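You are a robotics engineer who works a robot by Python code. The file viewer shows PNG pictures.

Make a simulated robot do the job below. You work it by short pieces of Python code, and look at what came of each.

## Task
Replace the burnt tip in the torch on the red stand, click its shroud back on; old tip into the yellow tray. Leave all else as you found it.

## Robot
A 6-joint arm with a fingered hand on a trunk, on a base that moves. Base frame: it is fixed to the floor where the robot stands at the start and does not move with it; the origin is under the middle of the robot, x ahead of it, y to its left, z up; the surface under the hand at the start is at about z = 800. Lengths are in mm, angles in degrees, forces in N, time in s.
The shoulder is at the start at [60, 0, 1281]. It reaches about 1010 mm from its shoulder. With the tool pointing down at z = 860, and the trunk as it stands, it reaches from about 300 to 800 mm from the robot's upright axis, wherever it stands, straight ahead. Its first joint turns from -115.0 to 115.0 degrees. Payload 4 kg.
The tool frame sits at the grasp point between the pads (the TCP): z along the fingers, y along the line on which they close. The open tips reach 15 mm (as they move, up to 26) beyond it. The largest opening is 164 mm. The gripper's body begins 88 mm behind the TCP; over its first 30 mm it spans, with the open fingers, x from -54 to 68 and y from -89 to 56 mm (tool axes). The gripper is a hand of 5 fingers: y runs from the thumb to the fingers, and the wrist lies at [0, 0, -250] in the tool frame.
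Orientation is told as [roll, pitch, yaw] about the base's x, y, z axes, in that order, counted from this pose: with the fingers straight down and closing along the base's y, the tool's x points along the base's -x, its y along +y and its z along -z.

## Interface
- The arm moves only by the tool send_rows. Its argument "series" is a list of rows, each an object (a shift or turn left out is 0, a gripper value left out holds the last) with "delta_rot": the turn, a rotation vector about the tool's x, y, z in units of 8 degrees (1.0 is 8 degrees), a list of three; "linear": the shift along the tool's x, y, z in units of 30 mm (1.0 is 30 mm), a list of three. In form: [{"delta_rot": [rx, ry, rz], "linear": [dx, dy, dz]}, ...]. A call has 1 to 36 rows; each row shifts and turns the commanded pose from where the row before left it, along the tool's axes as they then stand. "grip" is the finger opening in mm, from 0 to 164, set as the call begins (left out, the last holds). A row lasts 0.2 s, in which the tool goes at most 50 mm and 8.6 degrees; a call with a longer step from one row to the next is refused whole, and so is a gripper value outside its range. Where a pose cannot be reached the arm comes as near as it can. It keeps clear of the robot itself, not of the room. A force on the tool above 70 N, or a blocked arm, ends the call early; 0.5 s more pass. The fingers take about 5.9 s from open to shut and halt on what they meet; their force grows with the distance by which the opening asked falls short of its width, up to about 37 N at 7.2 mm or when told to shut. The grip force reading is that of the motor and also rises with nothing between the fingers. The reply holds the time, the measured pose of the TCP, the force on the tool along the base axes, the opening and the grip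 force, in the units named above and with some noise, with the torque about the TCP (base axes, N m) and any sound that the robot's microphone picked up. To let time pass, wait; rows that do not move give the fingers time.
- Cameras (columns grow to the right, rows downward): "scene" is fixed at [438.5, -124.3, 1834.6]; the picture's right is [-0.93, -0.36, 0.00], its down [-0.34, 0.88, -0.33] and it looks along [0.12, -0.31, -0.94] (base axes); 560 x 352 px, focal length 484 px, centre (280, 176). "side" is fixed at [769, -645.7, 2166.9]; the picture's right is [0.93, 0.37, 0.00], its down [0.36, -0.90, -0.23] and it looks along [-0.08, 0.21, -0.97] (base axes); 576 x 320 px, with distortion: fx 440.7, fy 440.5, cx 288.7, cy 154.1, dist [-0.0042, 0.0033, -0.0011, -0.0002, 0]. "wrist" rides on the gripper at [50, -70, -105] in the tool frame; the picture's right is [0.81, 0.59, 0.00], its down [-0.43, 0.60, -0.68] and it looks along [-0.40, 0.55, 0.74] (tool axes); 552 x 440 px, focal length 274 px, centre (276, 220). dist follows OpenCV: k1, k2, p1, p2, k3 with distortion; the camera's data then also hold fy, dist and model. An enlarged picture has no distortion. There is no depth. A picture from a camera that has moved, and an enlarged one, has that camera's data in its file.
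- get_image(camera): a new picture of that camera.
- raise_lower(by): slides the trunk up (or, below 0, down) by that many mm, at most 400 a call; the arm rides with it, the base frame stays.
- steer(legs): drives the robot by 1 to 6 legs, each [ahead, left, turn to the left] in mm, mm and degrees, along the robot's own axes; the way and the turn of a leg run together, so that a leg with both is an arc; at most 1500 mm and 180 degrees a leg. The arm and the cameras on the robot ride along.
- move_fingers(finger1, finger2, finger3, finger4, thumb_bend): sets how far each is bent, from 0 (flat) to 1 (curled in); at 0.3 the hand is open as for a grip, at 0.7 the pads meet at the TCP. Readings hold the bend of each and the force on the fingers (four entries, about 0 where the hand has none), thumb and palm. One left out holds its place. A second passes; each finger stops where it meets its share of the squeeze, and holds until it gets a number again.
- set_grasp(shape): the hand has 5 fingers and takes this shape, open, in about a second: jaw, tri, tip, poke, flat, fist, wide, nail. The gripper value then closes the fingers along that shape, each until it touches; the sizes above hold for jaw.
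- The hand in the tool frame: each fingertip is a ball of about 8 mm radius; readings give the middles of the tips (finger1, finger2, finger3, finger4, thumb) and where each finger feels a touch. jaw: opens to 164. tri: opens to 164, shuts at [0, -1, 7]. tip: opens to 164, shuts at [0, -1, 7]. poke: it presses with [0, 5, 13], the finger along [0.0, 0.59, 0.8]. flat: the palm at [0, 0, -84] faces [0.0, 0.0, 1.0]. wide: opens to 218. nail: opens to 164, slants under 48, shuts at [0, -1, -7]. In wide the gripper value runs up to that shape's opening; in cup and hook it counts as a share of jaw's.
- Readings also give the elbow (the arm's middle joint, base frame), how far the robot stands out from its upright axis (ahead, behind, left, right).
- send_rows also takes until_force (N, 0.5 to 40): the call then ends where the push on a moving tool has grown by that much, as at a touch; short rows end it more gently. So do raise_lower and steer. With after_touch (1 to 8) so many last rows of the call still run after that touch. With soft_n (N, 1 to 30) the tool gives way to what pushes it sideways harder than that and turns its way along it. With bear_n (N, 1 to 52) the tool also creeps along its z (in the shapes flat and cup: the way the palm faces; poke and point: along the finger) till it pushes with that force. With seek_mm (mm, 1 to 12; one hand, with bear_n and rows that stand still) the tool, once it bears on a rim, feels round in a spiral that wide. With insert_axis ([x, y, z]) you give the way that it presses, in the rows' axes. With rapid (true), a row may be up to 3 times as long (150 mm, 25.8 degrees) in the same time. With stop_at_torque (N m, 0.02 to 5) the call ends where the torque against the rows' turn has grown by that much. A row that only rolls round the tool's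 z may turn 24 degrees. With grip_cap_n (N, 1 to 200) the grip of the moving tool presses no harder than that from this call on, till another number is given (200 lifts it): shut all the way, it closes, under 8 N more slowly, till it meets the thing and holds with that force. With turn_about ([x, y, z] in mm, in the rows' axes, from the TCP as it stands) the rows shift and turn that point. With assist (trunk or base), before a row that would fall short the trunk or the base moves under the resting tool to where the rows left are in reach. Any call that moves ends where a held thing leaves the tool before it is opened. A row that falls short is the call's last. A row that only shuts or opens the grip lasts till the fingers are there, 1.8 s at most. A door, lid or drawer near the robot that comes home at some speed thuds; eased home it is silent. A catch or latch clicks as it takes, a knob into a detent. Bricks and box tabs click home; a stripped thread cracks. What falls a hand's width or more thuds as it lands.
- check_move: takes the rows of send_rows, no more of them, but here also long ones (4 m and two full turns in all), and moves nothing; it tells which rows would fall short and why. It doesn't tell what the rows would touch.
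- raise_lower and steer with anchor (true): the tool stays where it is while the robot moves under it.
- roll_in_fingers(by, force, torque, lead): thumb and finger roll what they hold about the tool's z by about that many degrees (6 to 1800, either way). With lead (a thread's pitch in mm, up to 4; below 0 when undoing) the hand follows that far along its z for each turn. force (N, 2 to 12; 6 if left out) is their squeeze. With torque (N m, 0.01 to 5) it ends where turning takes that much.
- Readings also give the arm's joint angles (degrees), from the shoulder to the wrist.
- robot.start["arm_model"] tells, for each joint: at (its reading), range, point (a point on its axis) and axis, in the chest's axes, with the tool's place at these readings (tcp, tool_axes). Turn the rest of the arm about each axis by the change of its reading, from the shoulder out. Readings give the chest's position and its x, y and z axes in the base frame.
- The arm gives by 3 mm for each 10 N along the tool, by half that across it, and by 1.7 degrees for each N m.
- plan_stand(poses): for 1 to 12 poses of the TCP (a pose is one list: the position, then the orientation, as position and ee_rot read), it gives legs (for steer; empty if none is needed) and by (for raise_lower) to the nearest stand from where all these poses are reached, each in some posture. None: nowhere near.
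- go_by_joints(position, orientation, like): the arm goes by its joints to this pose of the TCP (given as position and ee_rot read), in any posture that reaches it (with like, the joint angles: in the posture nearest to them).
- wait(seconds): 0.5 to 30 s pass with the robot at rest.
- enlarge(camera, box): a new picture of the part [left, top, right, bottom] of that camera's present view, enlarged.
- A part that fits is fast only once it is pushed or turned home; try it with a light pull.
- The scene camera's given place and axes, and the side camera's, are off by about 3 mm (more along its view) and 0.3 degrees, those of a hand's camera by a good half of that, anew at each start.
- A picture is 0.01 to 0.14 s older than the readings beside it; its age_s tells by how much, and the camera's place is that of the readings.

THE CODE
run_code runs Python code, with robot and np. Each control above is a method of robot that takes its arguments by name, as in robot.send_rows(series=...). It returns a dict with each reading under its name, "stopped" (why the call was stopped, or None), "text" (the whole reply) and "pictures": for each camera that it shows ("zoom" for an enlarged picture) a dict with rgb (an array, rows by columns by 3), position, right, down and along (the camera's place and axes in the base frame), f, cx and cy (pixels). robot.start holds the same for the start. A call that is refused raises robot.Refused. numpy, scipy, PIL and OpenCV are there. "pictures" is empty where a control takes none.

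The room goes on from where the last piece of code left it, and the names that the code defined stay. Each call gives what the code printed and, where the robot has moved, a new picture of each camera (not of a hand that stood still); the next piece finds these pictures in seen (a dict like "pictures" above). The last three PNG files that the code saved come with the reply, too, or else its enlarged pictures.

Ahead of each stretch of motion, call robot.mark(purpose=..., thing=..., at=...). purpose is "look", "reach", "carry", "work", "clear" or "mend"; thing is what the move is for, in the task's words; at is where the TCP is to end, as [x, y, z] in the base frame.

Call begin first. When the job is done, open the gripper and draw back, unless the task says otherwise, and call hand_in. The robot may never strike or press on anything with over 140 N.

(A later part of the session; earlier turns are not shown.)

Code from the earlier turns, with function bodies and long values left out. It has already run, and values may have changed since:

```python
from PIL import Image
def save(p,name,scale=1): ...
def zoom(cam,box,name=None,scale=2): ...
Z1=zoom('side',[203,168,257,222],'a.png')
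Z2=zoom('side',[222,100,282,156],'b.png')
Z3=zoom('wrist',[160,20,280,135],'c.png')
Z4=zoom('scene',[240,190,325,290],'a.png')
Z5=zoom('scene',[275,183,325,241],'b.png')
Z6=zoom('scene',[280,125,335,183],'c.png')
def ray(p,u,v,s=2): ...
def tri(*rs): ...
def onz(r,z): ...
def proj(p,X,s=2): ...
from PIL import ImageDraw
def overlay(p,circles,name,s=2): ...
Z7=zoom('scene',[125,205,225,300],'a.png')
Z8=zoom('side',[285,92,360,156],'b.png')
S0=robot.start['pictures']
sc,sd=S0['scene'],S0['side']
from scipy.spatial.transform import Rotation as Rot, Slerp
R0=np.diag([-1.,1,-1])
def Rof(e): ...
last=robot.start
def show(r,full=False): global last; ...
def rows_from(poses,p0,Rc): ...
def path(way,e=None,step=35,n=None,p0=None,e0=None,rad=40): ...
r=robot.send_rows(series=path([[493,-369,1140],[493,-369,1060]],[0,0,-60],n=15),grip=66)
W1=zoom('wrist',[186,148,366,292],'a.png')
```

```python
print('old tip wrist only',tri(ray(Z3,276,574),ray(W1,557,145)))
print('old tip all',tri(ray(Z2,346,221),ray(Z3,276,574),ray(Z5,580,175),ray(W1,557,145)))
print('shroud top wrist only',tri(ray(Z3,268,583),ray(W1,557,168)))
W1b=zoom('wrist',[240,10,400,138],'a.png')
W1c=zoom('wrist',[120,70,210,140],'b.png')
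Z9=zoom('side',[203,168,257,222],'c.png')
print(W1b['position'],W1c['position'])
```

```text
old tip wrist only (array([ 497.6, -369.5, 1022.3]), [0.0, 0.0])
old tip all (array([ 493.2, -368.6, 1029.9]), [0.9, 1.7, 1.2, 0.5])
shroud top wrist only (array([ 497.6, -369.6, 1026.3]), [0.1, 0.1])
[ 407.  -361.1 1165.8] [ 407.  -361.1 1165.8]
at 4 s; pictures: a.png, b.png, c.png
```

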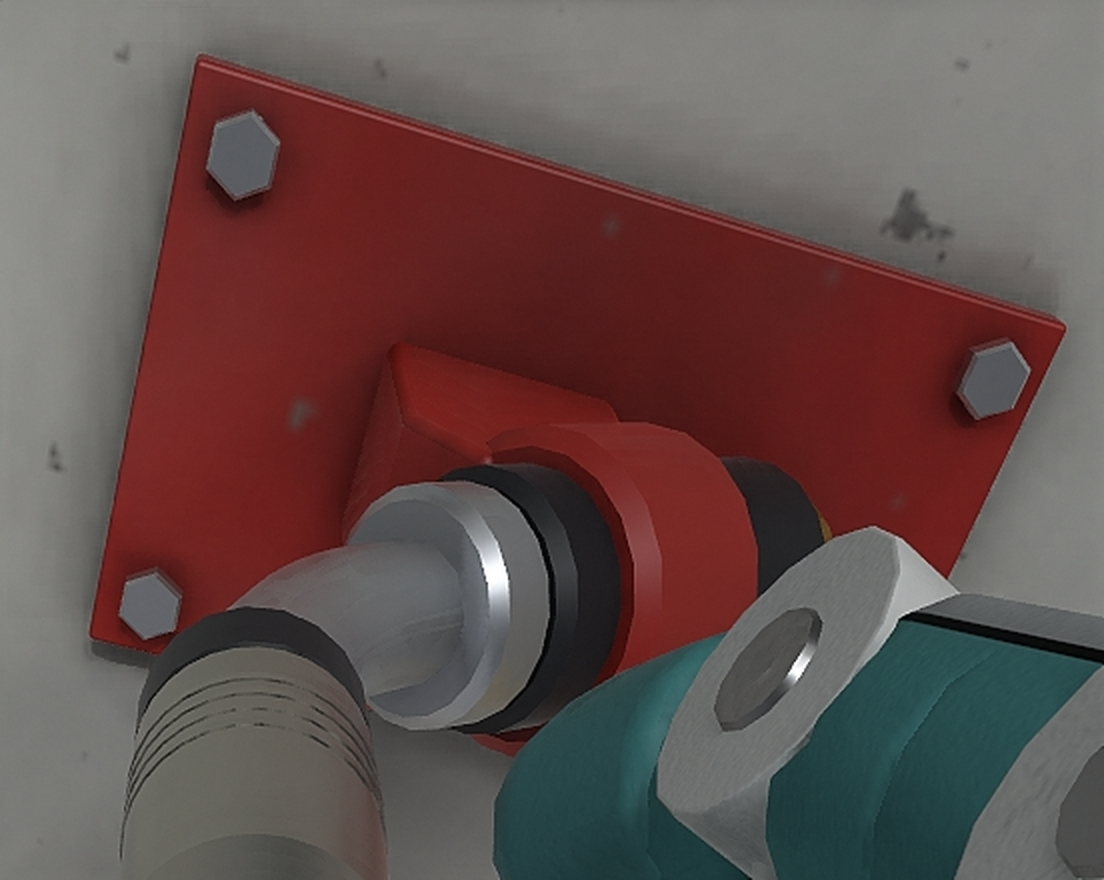

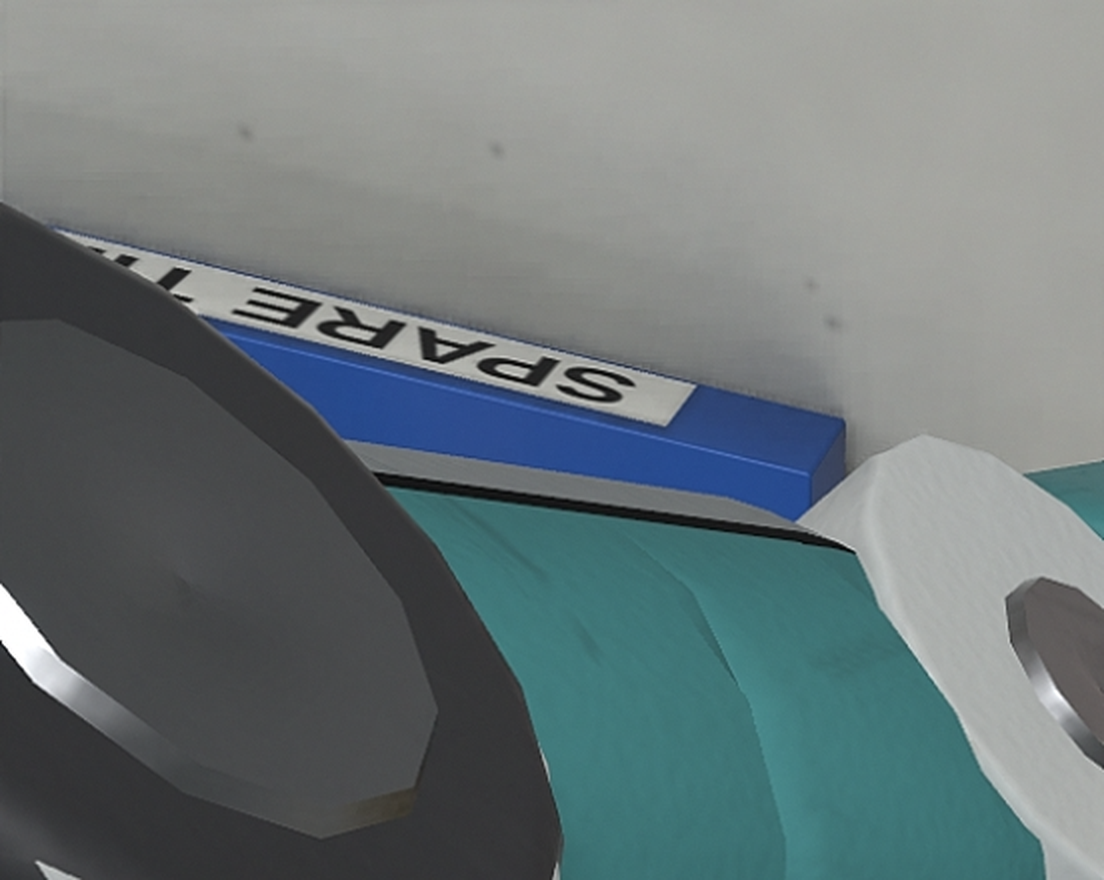

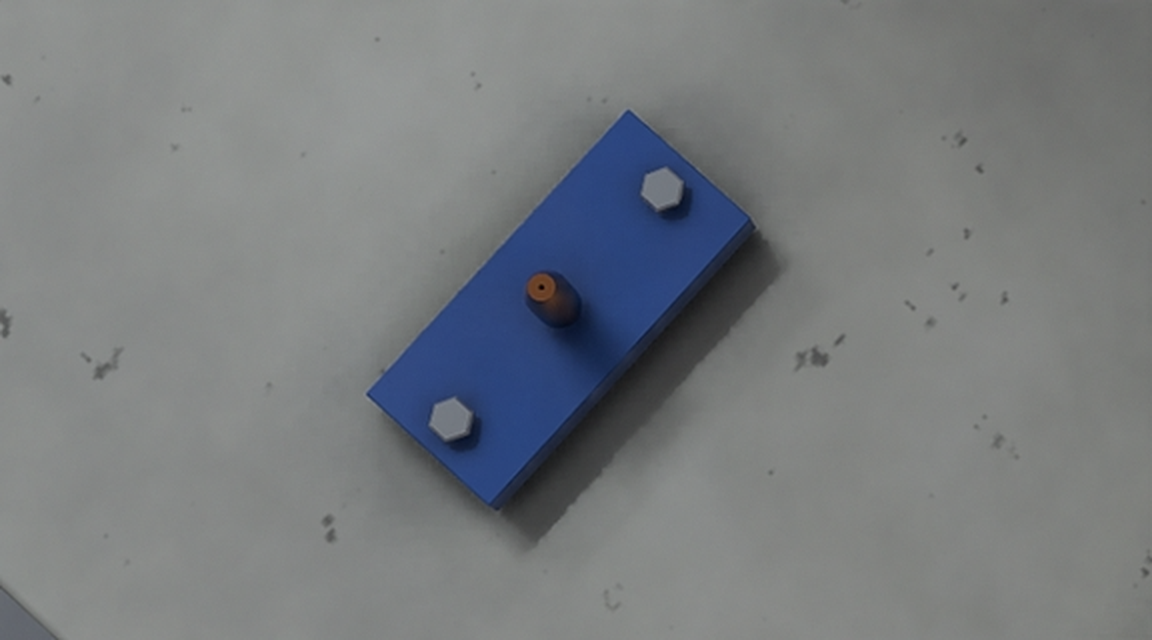

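```python
r=robot.send_rows(series=path([[493.3,-369,1000]],[0,0,-60],n=6),grip=42);show(r,True)
W2=zoom('wrist',[176,170,376,390],'a.png');print({k:v for k,v in W2.items() if k!='rgb'})
```

```text
clock: 5.8
position: [491.6, -368.9, 998.4]
ee_rot: [-0.1, 0.4, -60.1]
contact_force: [-0.4, -1.3, -1.2]
wrist_torque: [-0.02, -0.01, -0.03]
gripper_width: 42.3
grip_force: 0.1
shape: jaw
bend: [0.59, 0.59, 0.59, 0.59, 0.59]
finger forces: [0.0, 0.1, 0.0, 0.0, 0.0, 0.1]
fingertips: [[27.8, -8.4, 6.9], [17.3, 23.9, 7.5], [-16.8, 24.3, 6.6], [-29.3, -9.0, 7.2], [-0.1, -28.9, 6.7]]
joint angles: [40.5, 41.5, 0.0, 95.5, 0.0, 43.2, -70.4]
elbow: [261.1, -167.5, 1518.7]
joints allow a turn about the tool's z of: [240.0, -100.0]
trunk travel left (down, up): [-809.0, 181.0]
robot x, y, heading: [-1.6, 2.8, 0.1]
stands out: [563.0, 308.0, 308.0, 440.0]
chest position: [1.6, -1.1, 1281.6]
chest axes: [[1.0, 0.0, -0.0014], [0.0, 1.0, 0.0007], [0.0014, -0.0007, 1.0]]
{'position': array([ 408.4, -360. , 1104.5]), 'right': array([0.1074, 0.9942, 0.0039]), 'down': array([ 0.7338, -0.0819,  0.6745]), 'along': array([ 0.6709, -0.0695, -0.7383]), 'f': 546.9, 'cx': 276.0, 'cy': 100.0, 'age_s': 0.026}
at 6 s; pictures: scene, wrist, side, a.png
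```

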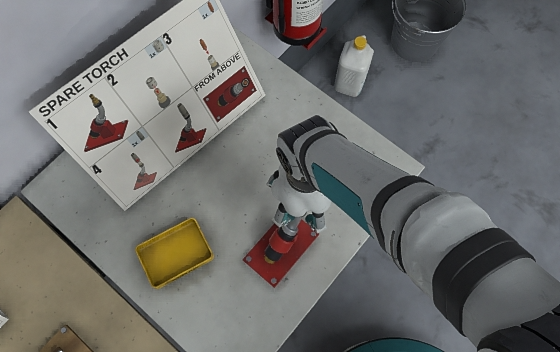

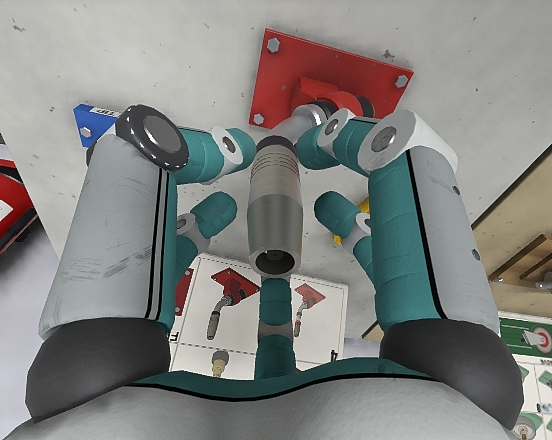

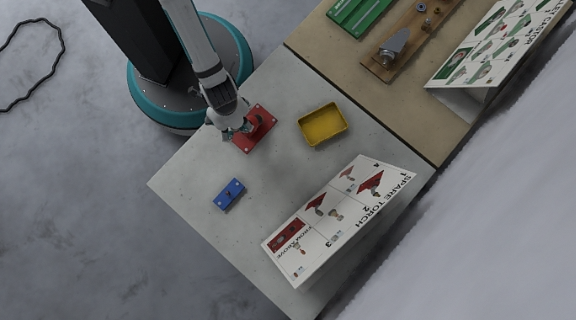

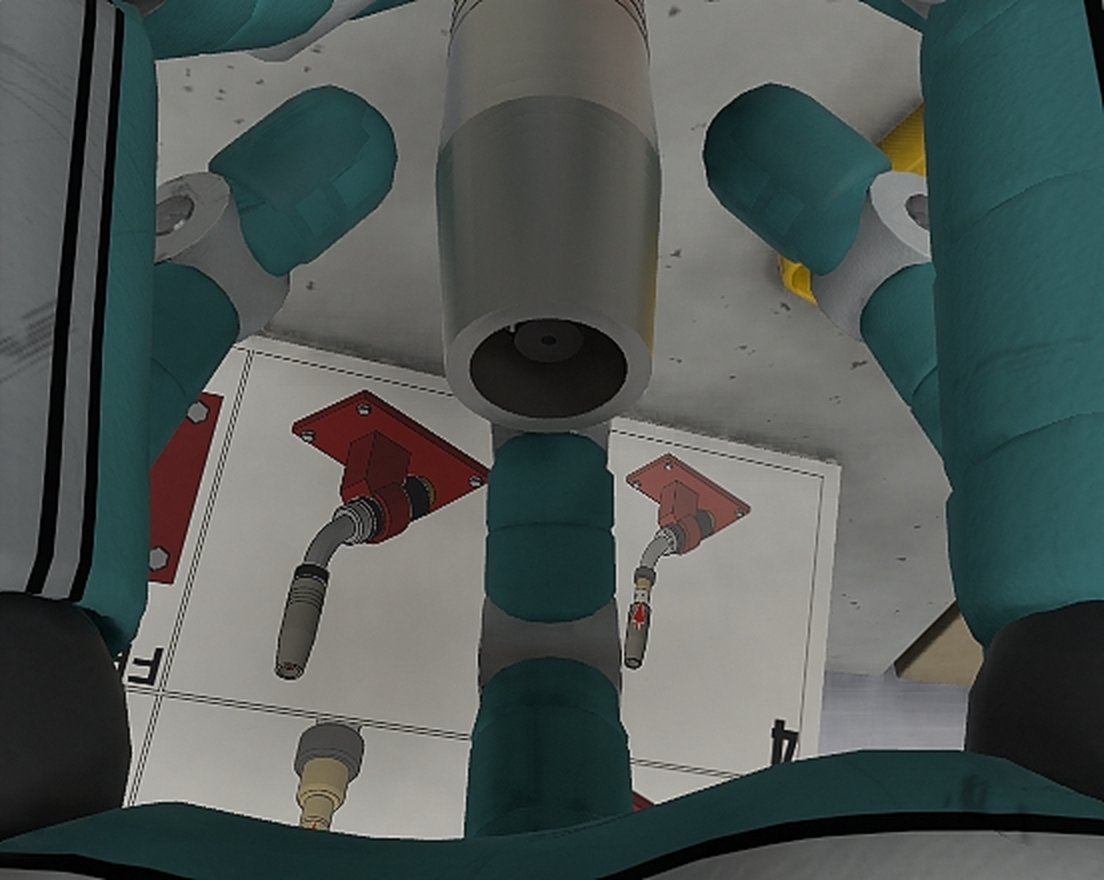

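```python
Ps=[];Rs=[]
for i in range(30):
    g=robot.get_image(camera='wrist');p=g['pictures']['wrist'];Ps.append(p['position']);Rs.append(np.array([p['right'],p['down'],p['along']]).T)
print(g['text'])
Ps=np.array(Ps);print(Ps.mean(0),Ps.std(0))
rr=Rot.from_matrix(np.array(Rs));m=rr.mean();print((m.inv()*rr).as_rotvec(degrees=True).std(0))
# camera in tool frame from replies that hold both
for rep in (robot.start,r):
    p=rep['pictures']['wrist'];R=Rof(rep['ee_rot'])
    print(R.T@(p['position']-np.array(rep['position'])),(R.T@np.array([p['right'],p['down'],p['along']]).T).T.round(4))
print('old tip',tri(ray(W2,549,340.5),ray(W1,557,145)))
```

```text
taken
[ 408.4 -360.  1104.5] [1.70530257e-13 0.00000000e+00 0.00000000e+00]
[2.36658272e-30 0.00000000e+00 3.15544362e-30]
[  49.61928266  -69.6        -103.58675971] [[ 0.8095  0.5872 -0.0013]
 [-0.4334  0.596  -0.676 ]
 [-0.3961  0.5478  0.7369]]
Traceback (most recent call last):
  File "code10", line 10, in <module>
    p=rep['pictures']['wrist'];R=Rof(rep['ee_rot'])
      ~~~~~~~~~~~~~~~^^^^^^^^^
KeyError: 'wrist'
at 6 s; pictures: none, as the robot has not moved
```

```python
CT=np.array([50,-70,-105.])
RCT=Rot.from_matrix(np.array([[0.8095,0.5872,0],[-0.4334,0.596,-0.676],[-0.3961,0.5478,0.7369]]).T).as_matrix()
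def toolpose(p):
    Rc=Rot.from_matrix(np.array([p['right'],p['down'],p['along']]).T).as_matrix();R=Rc@RCT.T
    return (p['position']-R@CT).round(1),Rot.from_matrix(R@R0).as_euler('xyz',degrees=True).round(2)
for p in (Z3,W1,W2,seen['wrist']): print(toolpose(p))
r=robot.send_rows(series=[{}],grip=18);show(r,True)
W3=zoom('wrist',[176,110,376,290],'a.png');print(toolpose(W3))
```

```text
(array([ 410.3, -322. , 1221.4]), array([ 0.02, -0.07,  0.  ]))
(array([ 492.4, -368.9, 1060.6]), array([-5.000e-02,  1.500e-01, -5.981e+01]))
(array([ 493.8, -368.2,  999.3]), array([ 1.000e-02,  2.200e-01, -6.021e+01]))
(array([ 493.8, -368.2,  999.3]), array([ 1.000e-02,  2.200e-01, -6.021e+01]))
clock: 7.2
position: [493.0, -367.8, 999.8]
ee_rot: [-0.1, -0.3, -60.2]
contact_force: [2.5, -2.0, -1.0]
mean force: [1.0, -0.43, 0.02]
wrist_torque: [-0.04, -0.1, 0.01]
gripper_width: 24.7
grip_force: 24.9
shape: jaw
bend: [0.67, 0.66, 0.65, 0.65, 0.64]
finger forces: [16.5, 17.6, 20.7, 19.6, 16.3, 0.0]
fingertips: [[15.0, -4.5, 4.9], [12.0, 13.8, 5.5], [-12.2, 16.2, 5.8], [-18.9, -6.5, 5.8], [0.1, -17.0, 4.6]]
touch: [[10.9, -2.9, 5.7], [8.1, 11.6, 5.5], [-8.8, 11.1, 5.3], [-13.7, -3.9, 6.4], [0.7, -12.2, 5.0]]
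joint angles: [40.4, 41.3, 0.0, 96.0, -0.2, 42.3, -70.1]
elbow: [258.8, -168.8, 1521.1]
joints allow a turn about the tool's z of: [240.0, -100.0]
trunk travel left (down, up): [-809.0, 181.0]
robot x, y, heading: [-1.6, 2.8, 0.1]
stands out: [557.0, 308.0, 308.0, 432.0]
chest position: [2.4, -2.2, 1281.3]
chest axes: [[1.0, 0.0, -0.0018], [0.0, 1.0, 0.0009], [0.0018, -0.0009, 1.0]]
(array([ 493.5, -367.1,  997.7]), array([ 2.000e-02, -3.600e-01, -6.025e+01]))
at 7 s; pictures: scene, wrist, side, a.png
```

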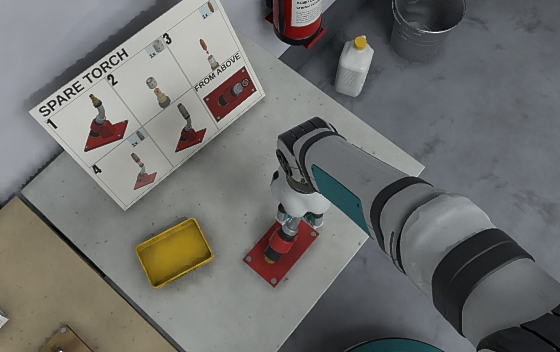

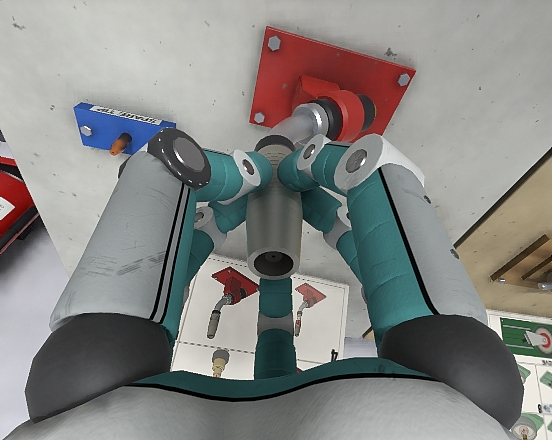

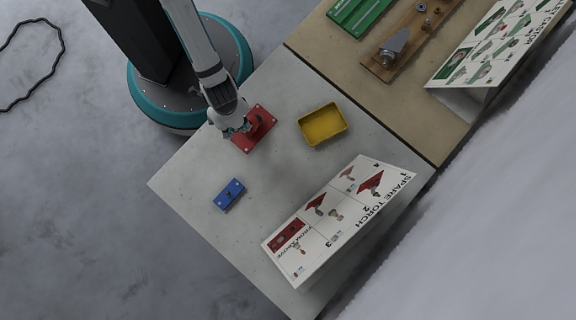

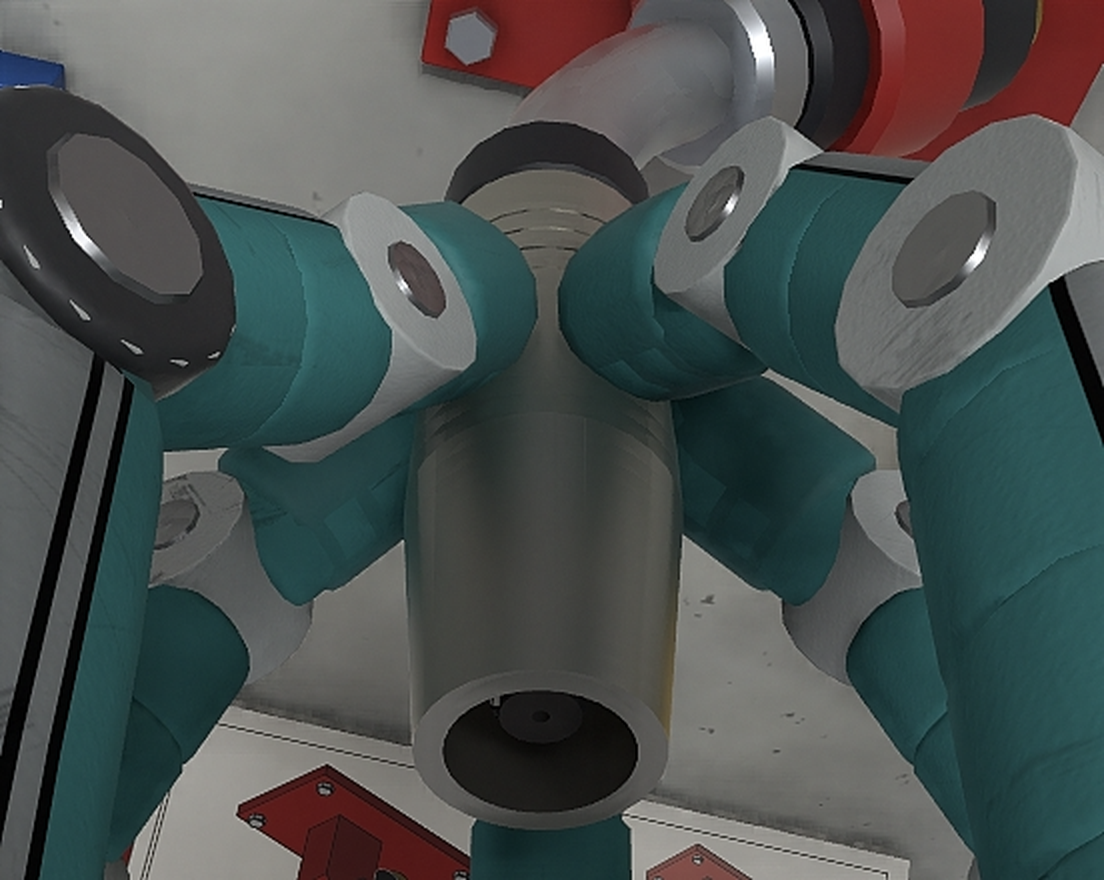

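```python
W3n=zoom('wrist',[70,92,170,172]); W3full=seen['wrist']
robot.mark(purpose='work',thing='shroud',at=[493,-368,1085])
def vert(ds):
    R=Rof([0,0,last['ee_rot'][2]])
    return [{'linear':(R.T@np.array([0,0,d])/30).tolist()} for d in ds]
r=robot.send_rows(series=vert([2,2.5,2.5,2.5,2.5,3,3]),until_force=38);show(r,True)
W4=zoom('wrist',[176,110,376,290],'a.png');print(toolpose(W4))
```

```text
clock: 9.1
position: [490.7, -368.9, 1017.6]
ee_rot: [-0.1, -0.2, -60.2]
contact_force: [-0.2, 0.2, -0.9]
wrist_torque: [-0.02, -0.03, 0.01]
gripper_width: 25.3
grip_force: 25.6
shape: jaw
bend: [0.68, 0.66, 0.64, 0.65, 0.64]
finger forces: [22.4, 24.5, 26.8, 26.2, 20.0, 0.1]
fingertips: [[13.7, -5.8, 3.9], [10.6, 13.4, 4.7], [-12.5, 15.3, 5.8], [-18.9, -6.5, 5.8], [0.5, -15.6, 3.9]]
touch: [[9.9, -2.3, 4.2], [7.1, 11.0, 5.0], [-9.7, 12.3, 6.4], [-14.1, -3.7, 6.4], [0.3, -11.3, 3.8]]
joint angles: [40.5, 39.4, 0.0, 95.9, -0.1, 44.5, -70.3]
elbow: [252.5, -165.8, 1529.2]
joints allow a turn about the tool's z of: [240.0, -100.0]
trunk travel left (down, up): [-809.0, 181.0]
robot x, y, heading: [-1.6, 2.8, 0.1]
stands out: [556.0, 308.0, 308.0, 433.0]
chest position: [0.8, -0.1, 1280.8]
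chest axes: [[1.0, 0.0, -0.0013], [0.0, 1.0, 0.0006], [0.0013, -0.0006, 1.0]]
heard: pop
(array([ 492.1, -368.4, 1016.5]), array([-3.000e-02, -8.000e-02, -6.017e+01]))
at 9 s; pictures: scene, wrist, side, a.png
```

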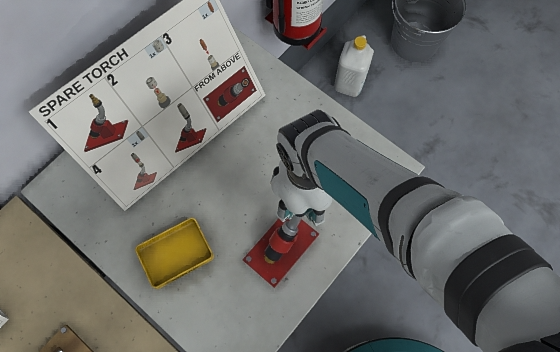

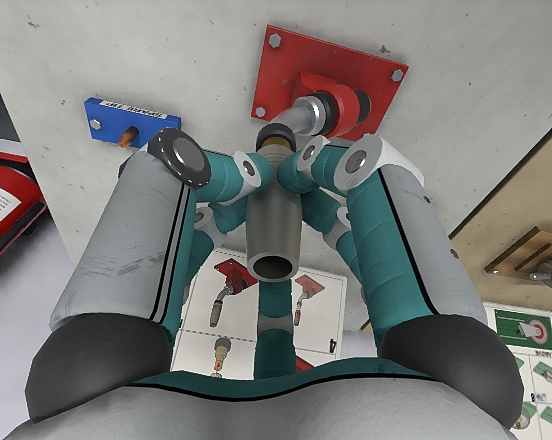

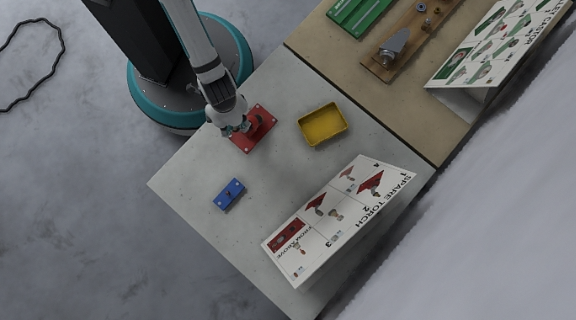

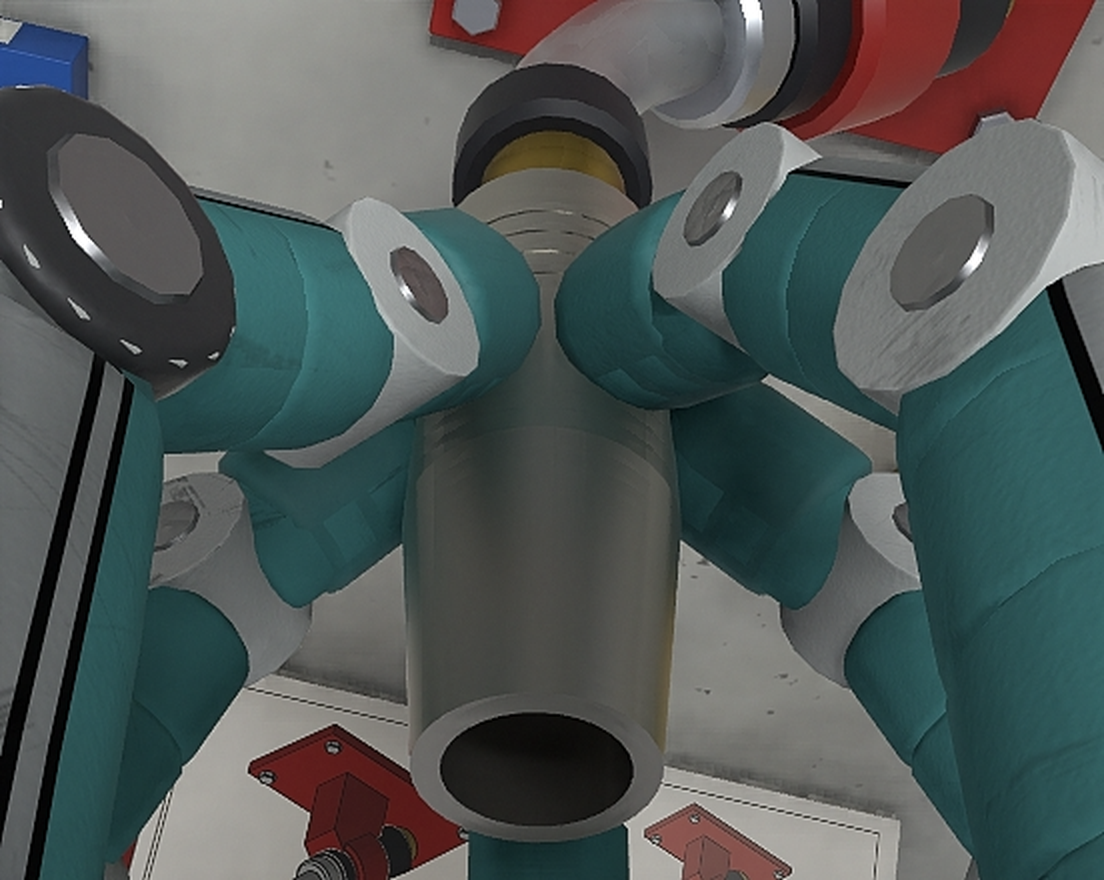

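```python
r=robot.send_rows(series=vert([5,9,12,14,14,10,5]));show(r)
W5=zoom('wrist',[196,60,356,188],'a.png');print(toolpose(W5))
W5b=zoom('wrist',[176,110,376,290],'b.png')
```

```text
{'stopped': None, 'clock': 10.9, 'position': [491.4, -368.6, 1088.2], 'ee_rot': [-0.1, -0.2, -60.2], 'contact_force': [0.1, 0.3, -1.4], 'wrist_torque': [-0.01, -0.01, 0.0], 'gripper_width': 25.7, 'grip_force': 36.5}
(array([ 494.3, -367.1, 1087.1]), array([-5.000e-02, -2.000e-01, -6.021e+01]))
at 11 s; pictures: scene, wrist, side, a.png, b.png
```

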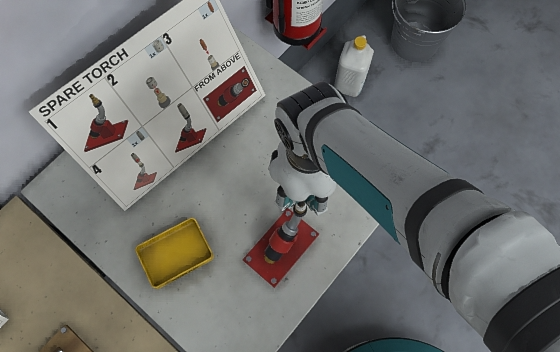

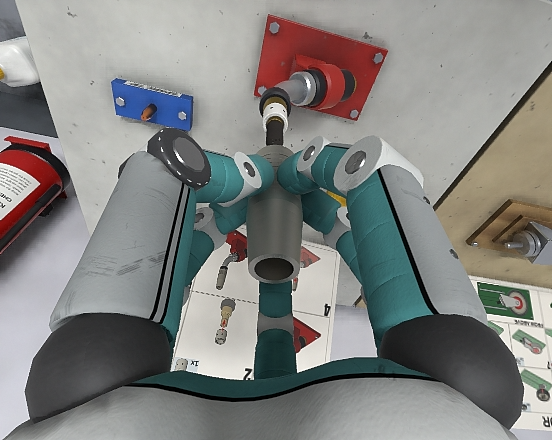

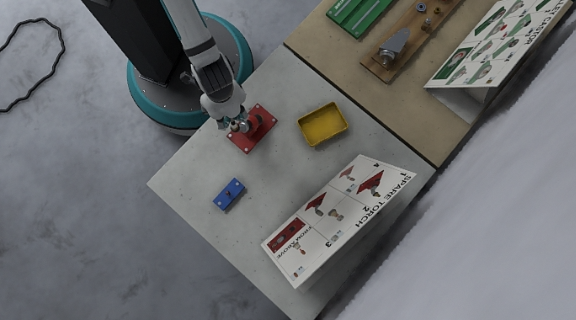

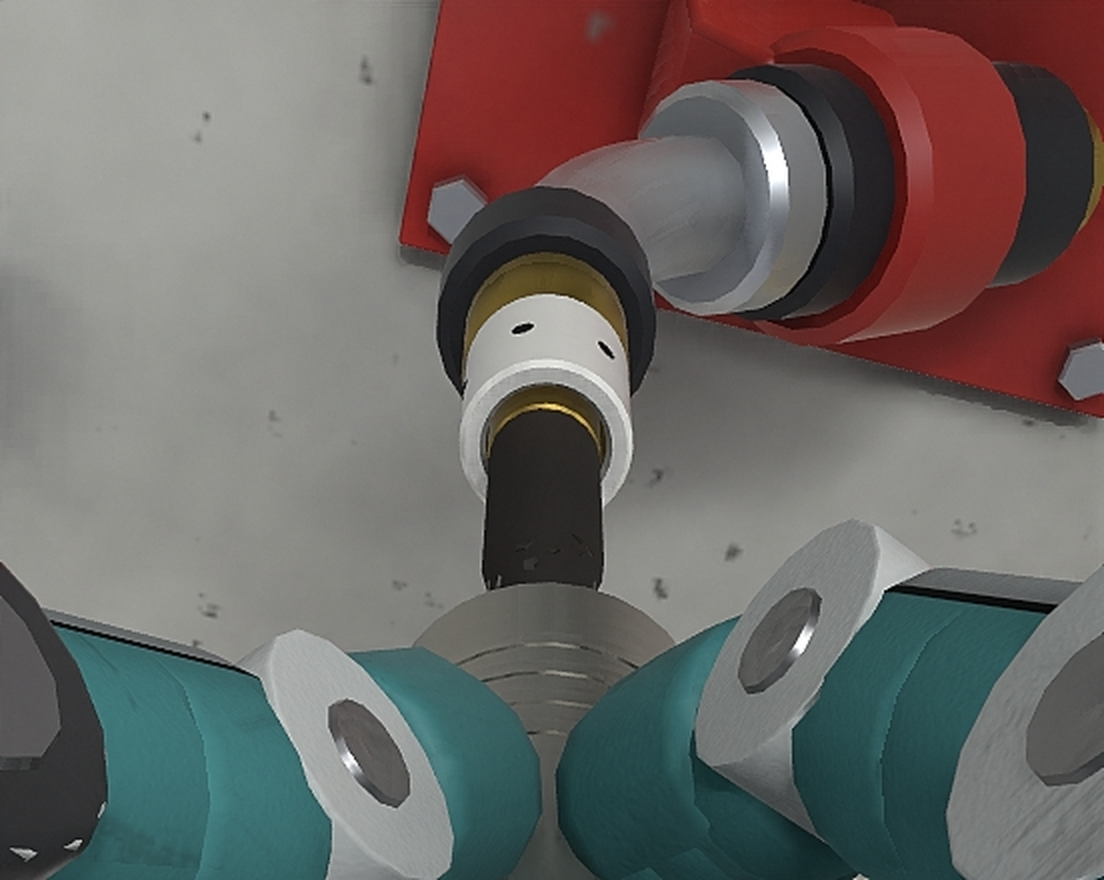

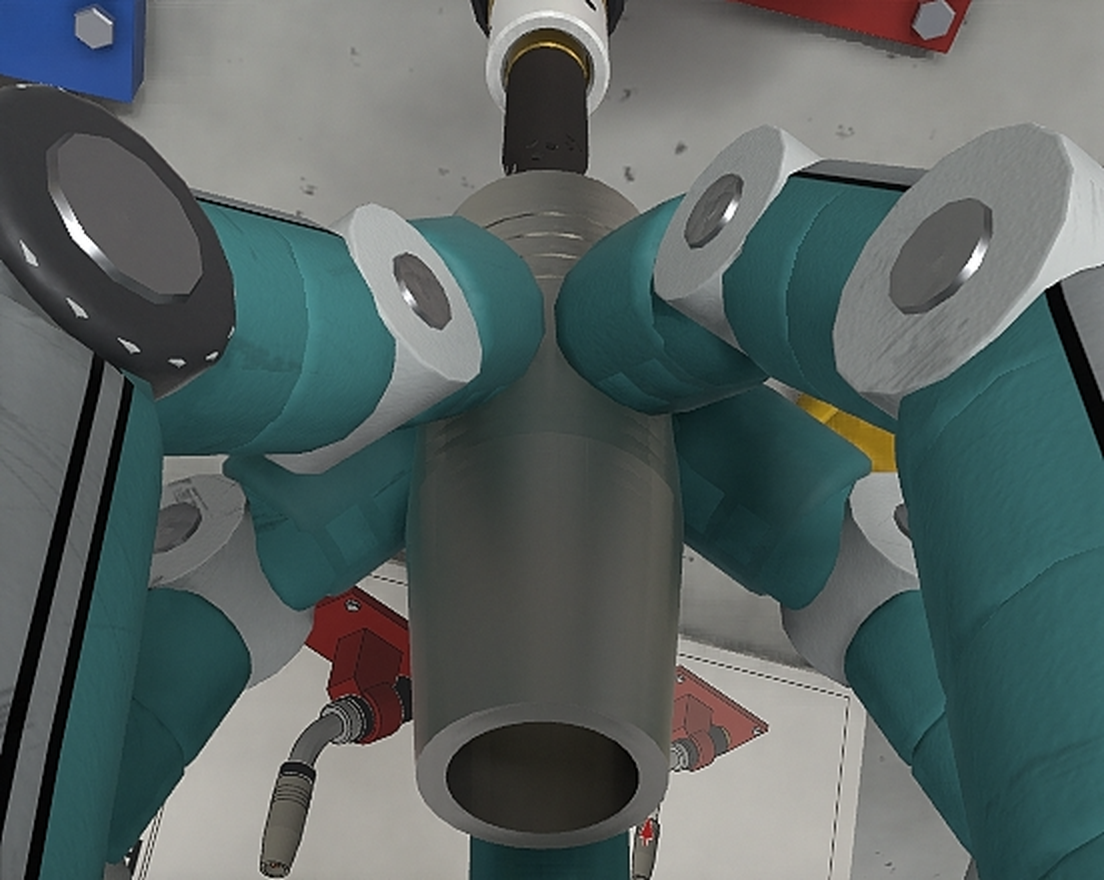

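```python
W5n=zoom('wrist',[105,65,200,141],'b.png')
rows=path([[655,-405,1087],[655,-405,848]],[0,0,-60],step=42,rad=60)
c=robot.check_move(series=rows+vert([-20]));print(c['text'])
if 'every row is in reach' in c['text']:
    robot.mark(purpose='carry',thing='shroud',at=[655,-405,835])
    r=robot.send_rows(series=rows);show(r)
    if not r['stopped']:
        r=robot.send_rows(series=vert([-3,-3]+[-1.5]*12),until_force=3);show(r,True)
    W6=zoom('wrist',[176,110,376,290],'a.png');print(toolpose(W6))
```

```text
every row is in reach
fingertips at the last pose, as now bent (base frame): [[645.0, -394.0, 822.0], [662.0, -387.0, 821.0], [675.0, -406.0, 820.0], [659.0, -423.0, 821.0], [643.0, -411.0, 822.0]]
{'stopped': None, 'clock': 14.1, 'position': [655.2, -405.4, 845.8], 'ee_rot': [-0.1, -0.1, -60.2], 'contact_force': [0.1, 0.9, -0.6], 'wrist_torque': [0.0, -0.01, -0.01], 'gripper_width': 25.6, 'grip_force': 37.0}
clock: 15.9
position: [655.0, -405.0, 838.2]
ee_rot: [-0.1, -0.1, -60.2]
contact_force: [0.0, 0.9, -1.4]
wrist_torque: [0.03, -0.02, -0.05]
gripper_width: 25.6
grip_force: 36.9
shape: jaw
bend: [0.68, 0.66, 0.65, 0.65, 0.64]
finger forces: [27.1, 35.6, 39.5, 36.7, 26.3, 0.1]
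fingertips: [[14.2, -4.9, 4.1], [10.6, 13.4, 4.7], [-12.5, 15.3, 5.8], [-18.6, -6.3, 5.3], [0.0, -15.8, 3.3]]
touch: [[9.8, -2.5, 4.2], [7.1, 11.1, 5.3], [-8.5, 11.8, 6.8], [-14.9, -4.0, 4.7], [-0.9, -11.0, 4.6]]
joint angles: [34.3, 85.0, 0.0, 37.3, -0.1, 57.5, -64.1]
elbow: [353.8, -199.8, 1275.3]
joints allow a turn about the tool's z of: [230.0, -100.0]
trunk travel left (down, up): [-809.0, 181.0]
robot x, y, heading: [-1.6, 2.8, 0.1]
stands out: [719.0, 308.0, 308.0, 469.0]
chest position: [1.9, -1.9, 1281.5]
chest axes: [[1.0, 0.0, -0.0021], [0.0, 1.0, 0.0008], [0.0021, -0.0008, 1.0]]
stopped in row 6: the force on the tool changed by as much as was asked; the commanded pose now lies on the row's line, as far along as the tool got
(array([ 656.2, -403.4,  837.5]), array([ -0.  ,  -0.14, -60.2 ]))
at 16 s; pictures: scene, wrist, side, b.png, a.png
```

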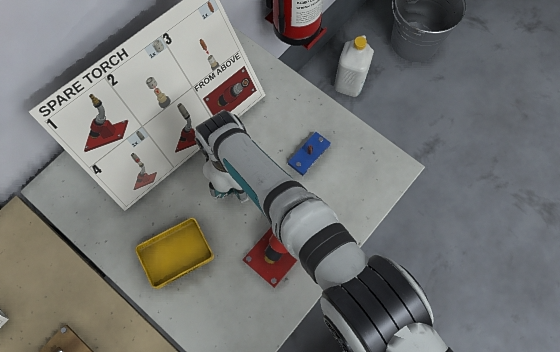

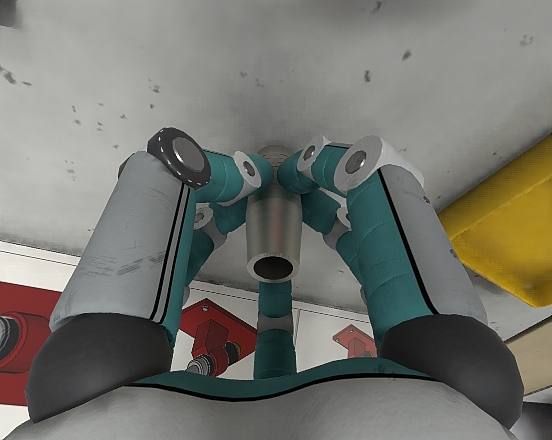

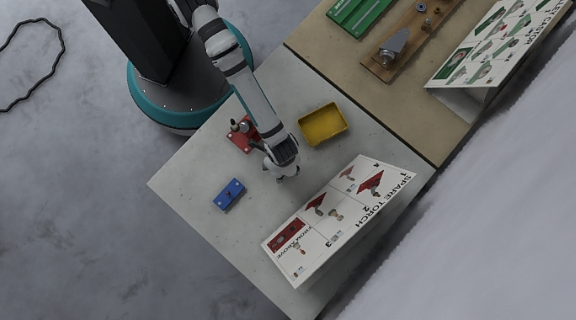

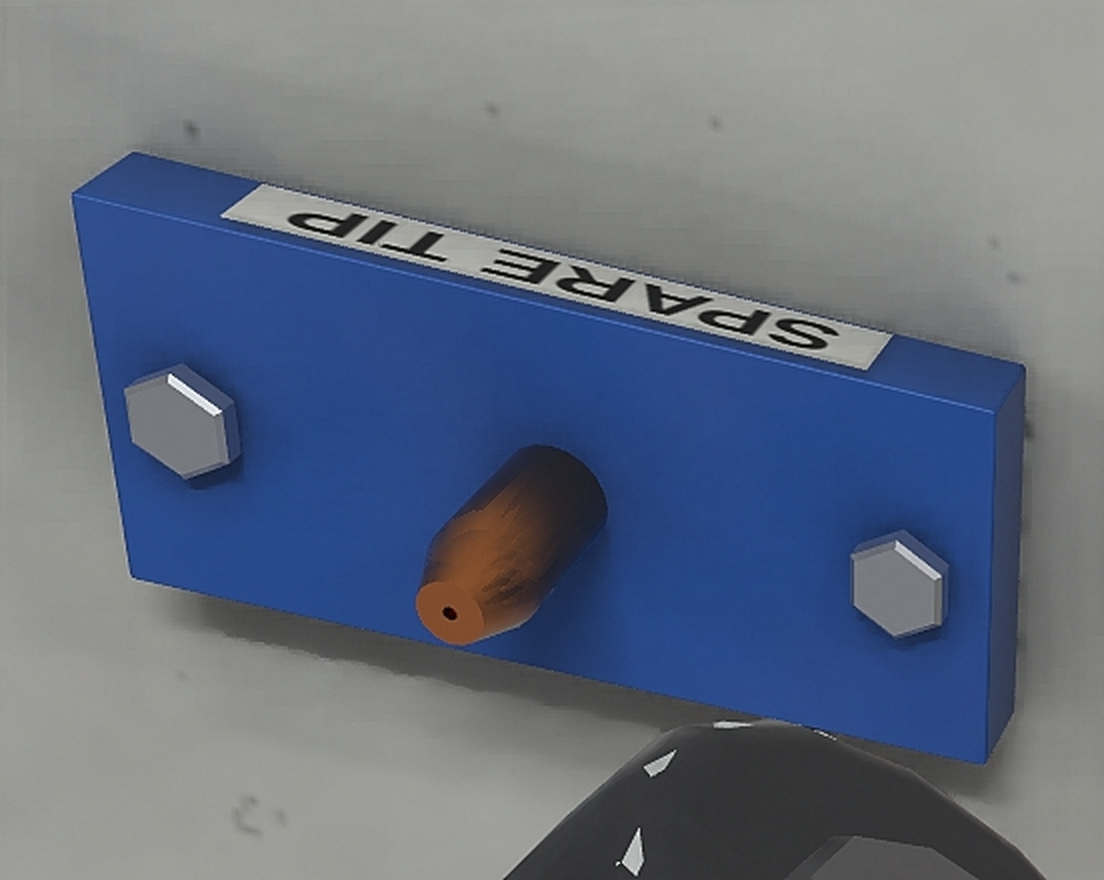

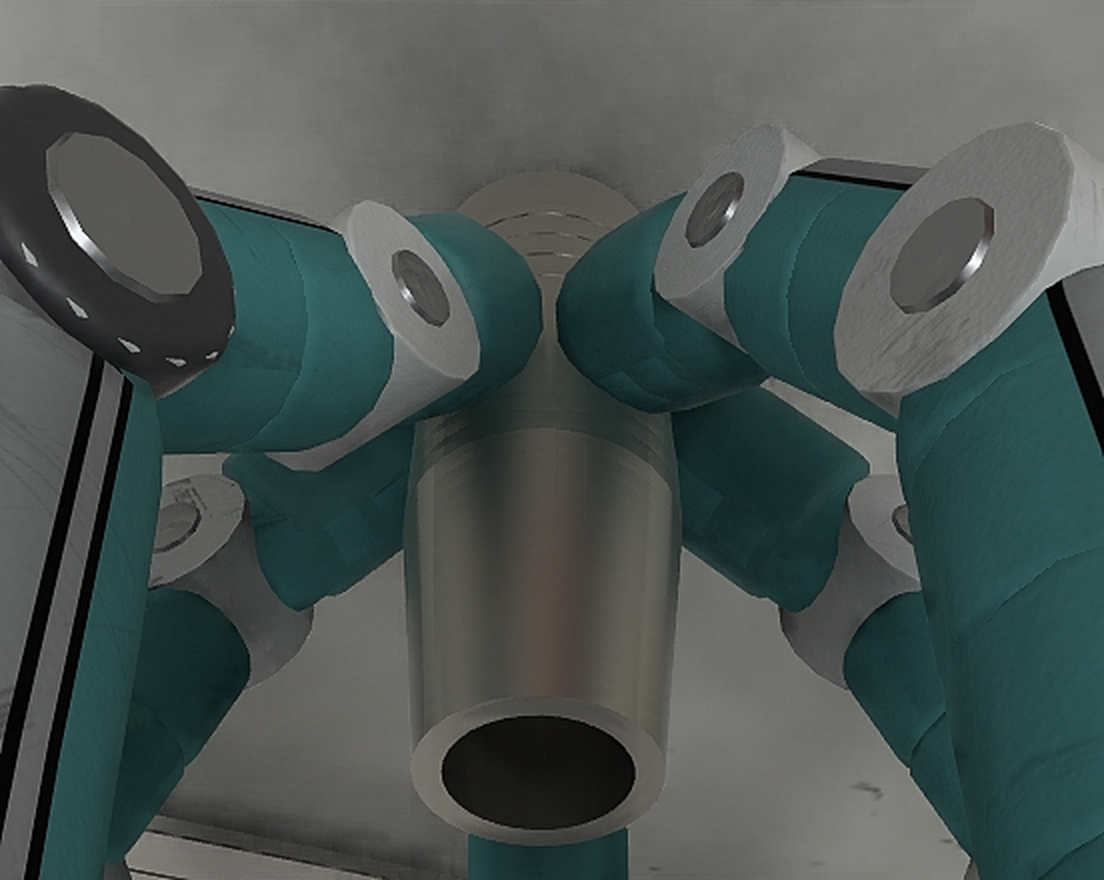

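```python
SH=np.array([655.5,-404.6,837.8])
Z10=zoom('side',[222,100,282,156],'a.png'); Z11=zoom('scene',[280,125,335,183],'b.png')
print('new tip',tri(ray(Z1,541.5,287),ray(Z6,596,260),ray(W5n,449.5,612.5)))
robot.mark(purpose='clear',thing='shroud',at=[630,-400,1075])
r=robot.send_rows(series=[{}],grip=46);show(r)
W7=zoom('wrist',[176,110,376,290],'c.png');print(toolpose(W7))
r=robot.send_rows(series=path([[655.5,-404.6,980],[630,-400,1075]],[0,0,-60],p0=SH,step=42),grip=80);show(r)
robot.mark(purpose='reach',thing='burnt tip',at=[493,-369,1018])
r=robot.set_grasp(shape='tip');show(r,True)
```

```text
new tip (array([ 527.7, -539.2,  851.9]), [0.4, 0.8, 0.6])
{'stopped': None, 'clock': 17.3, 'position': [653.7, -405.5, 837.3], 'ee_rot': [-0.1, -0.2, -60.2], 'contact_force': [-0.3, -0.3, 0.3], 'wrist_torque': [-0.02, 0.0, 0.05], 'gripper_width': 46.1, 'grip_force': 0.0}
(array([ 655.3, -404.5,  835.6]), array([ -0.11,  -0.2 , -60.23]))
{'stopped': None, 'clock': 19.4, 'position': [631.2, -401.3, 1074.5], 'ee_rot': [0.1, 0.3, -59.6], 'contact_force': [-0.7, -0.1, -0.2], 'wrist_torque': [-0.01, 0.0, -0.03], 'gripper_width': 79.6, 'grip_force': 0.2}
clock: 20.3
position: [631.2, -401.5, 1074.3]
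ee_rot: [0.1, 0.4, -59.6]
contact_force: [0.0, 0.2, 0.0]
wrist_torque: [0.0, -0.06, 0.0]
gripper_width: 156.7
grip_force: 0.0
shape: tip
bend: [0.1, 0.3, 0.3, 0.11, 0.33]
finger forces: [0.1, 0.0, 0.0, 0.1, 0.1, 0.0]
fingertips: [[108.6, -34.9, -7.6], [51.3, 72.0, 7.1], [-52.3, 71.6, 6.9], [-108.1, -34.7, -7.0], [0.1, -88.2, 7.3]]
joint angles: [35.2, 54.7, 0.0, 59.0, 0.2, 66.4, -65.7]
elbow: [315.2, -179.5, 1453.6]
trunk travel left (down, up): [-809.0, 181.0]
robot x, y, heading: [-1.6, 2.8, 0.1]
stands out: [730.0, 308.0, 308.0, 525.0]
chest position: [1.6, -1.7, 1281.5]
chest axes: [[1.0, 0.0, -0.0019], [0.0, 1.0, 0.0007], [0.0019, -0.0007, 1.0]]
at 20 s; pictures: scene, wrist, side, a.png, b.png, c.png
```

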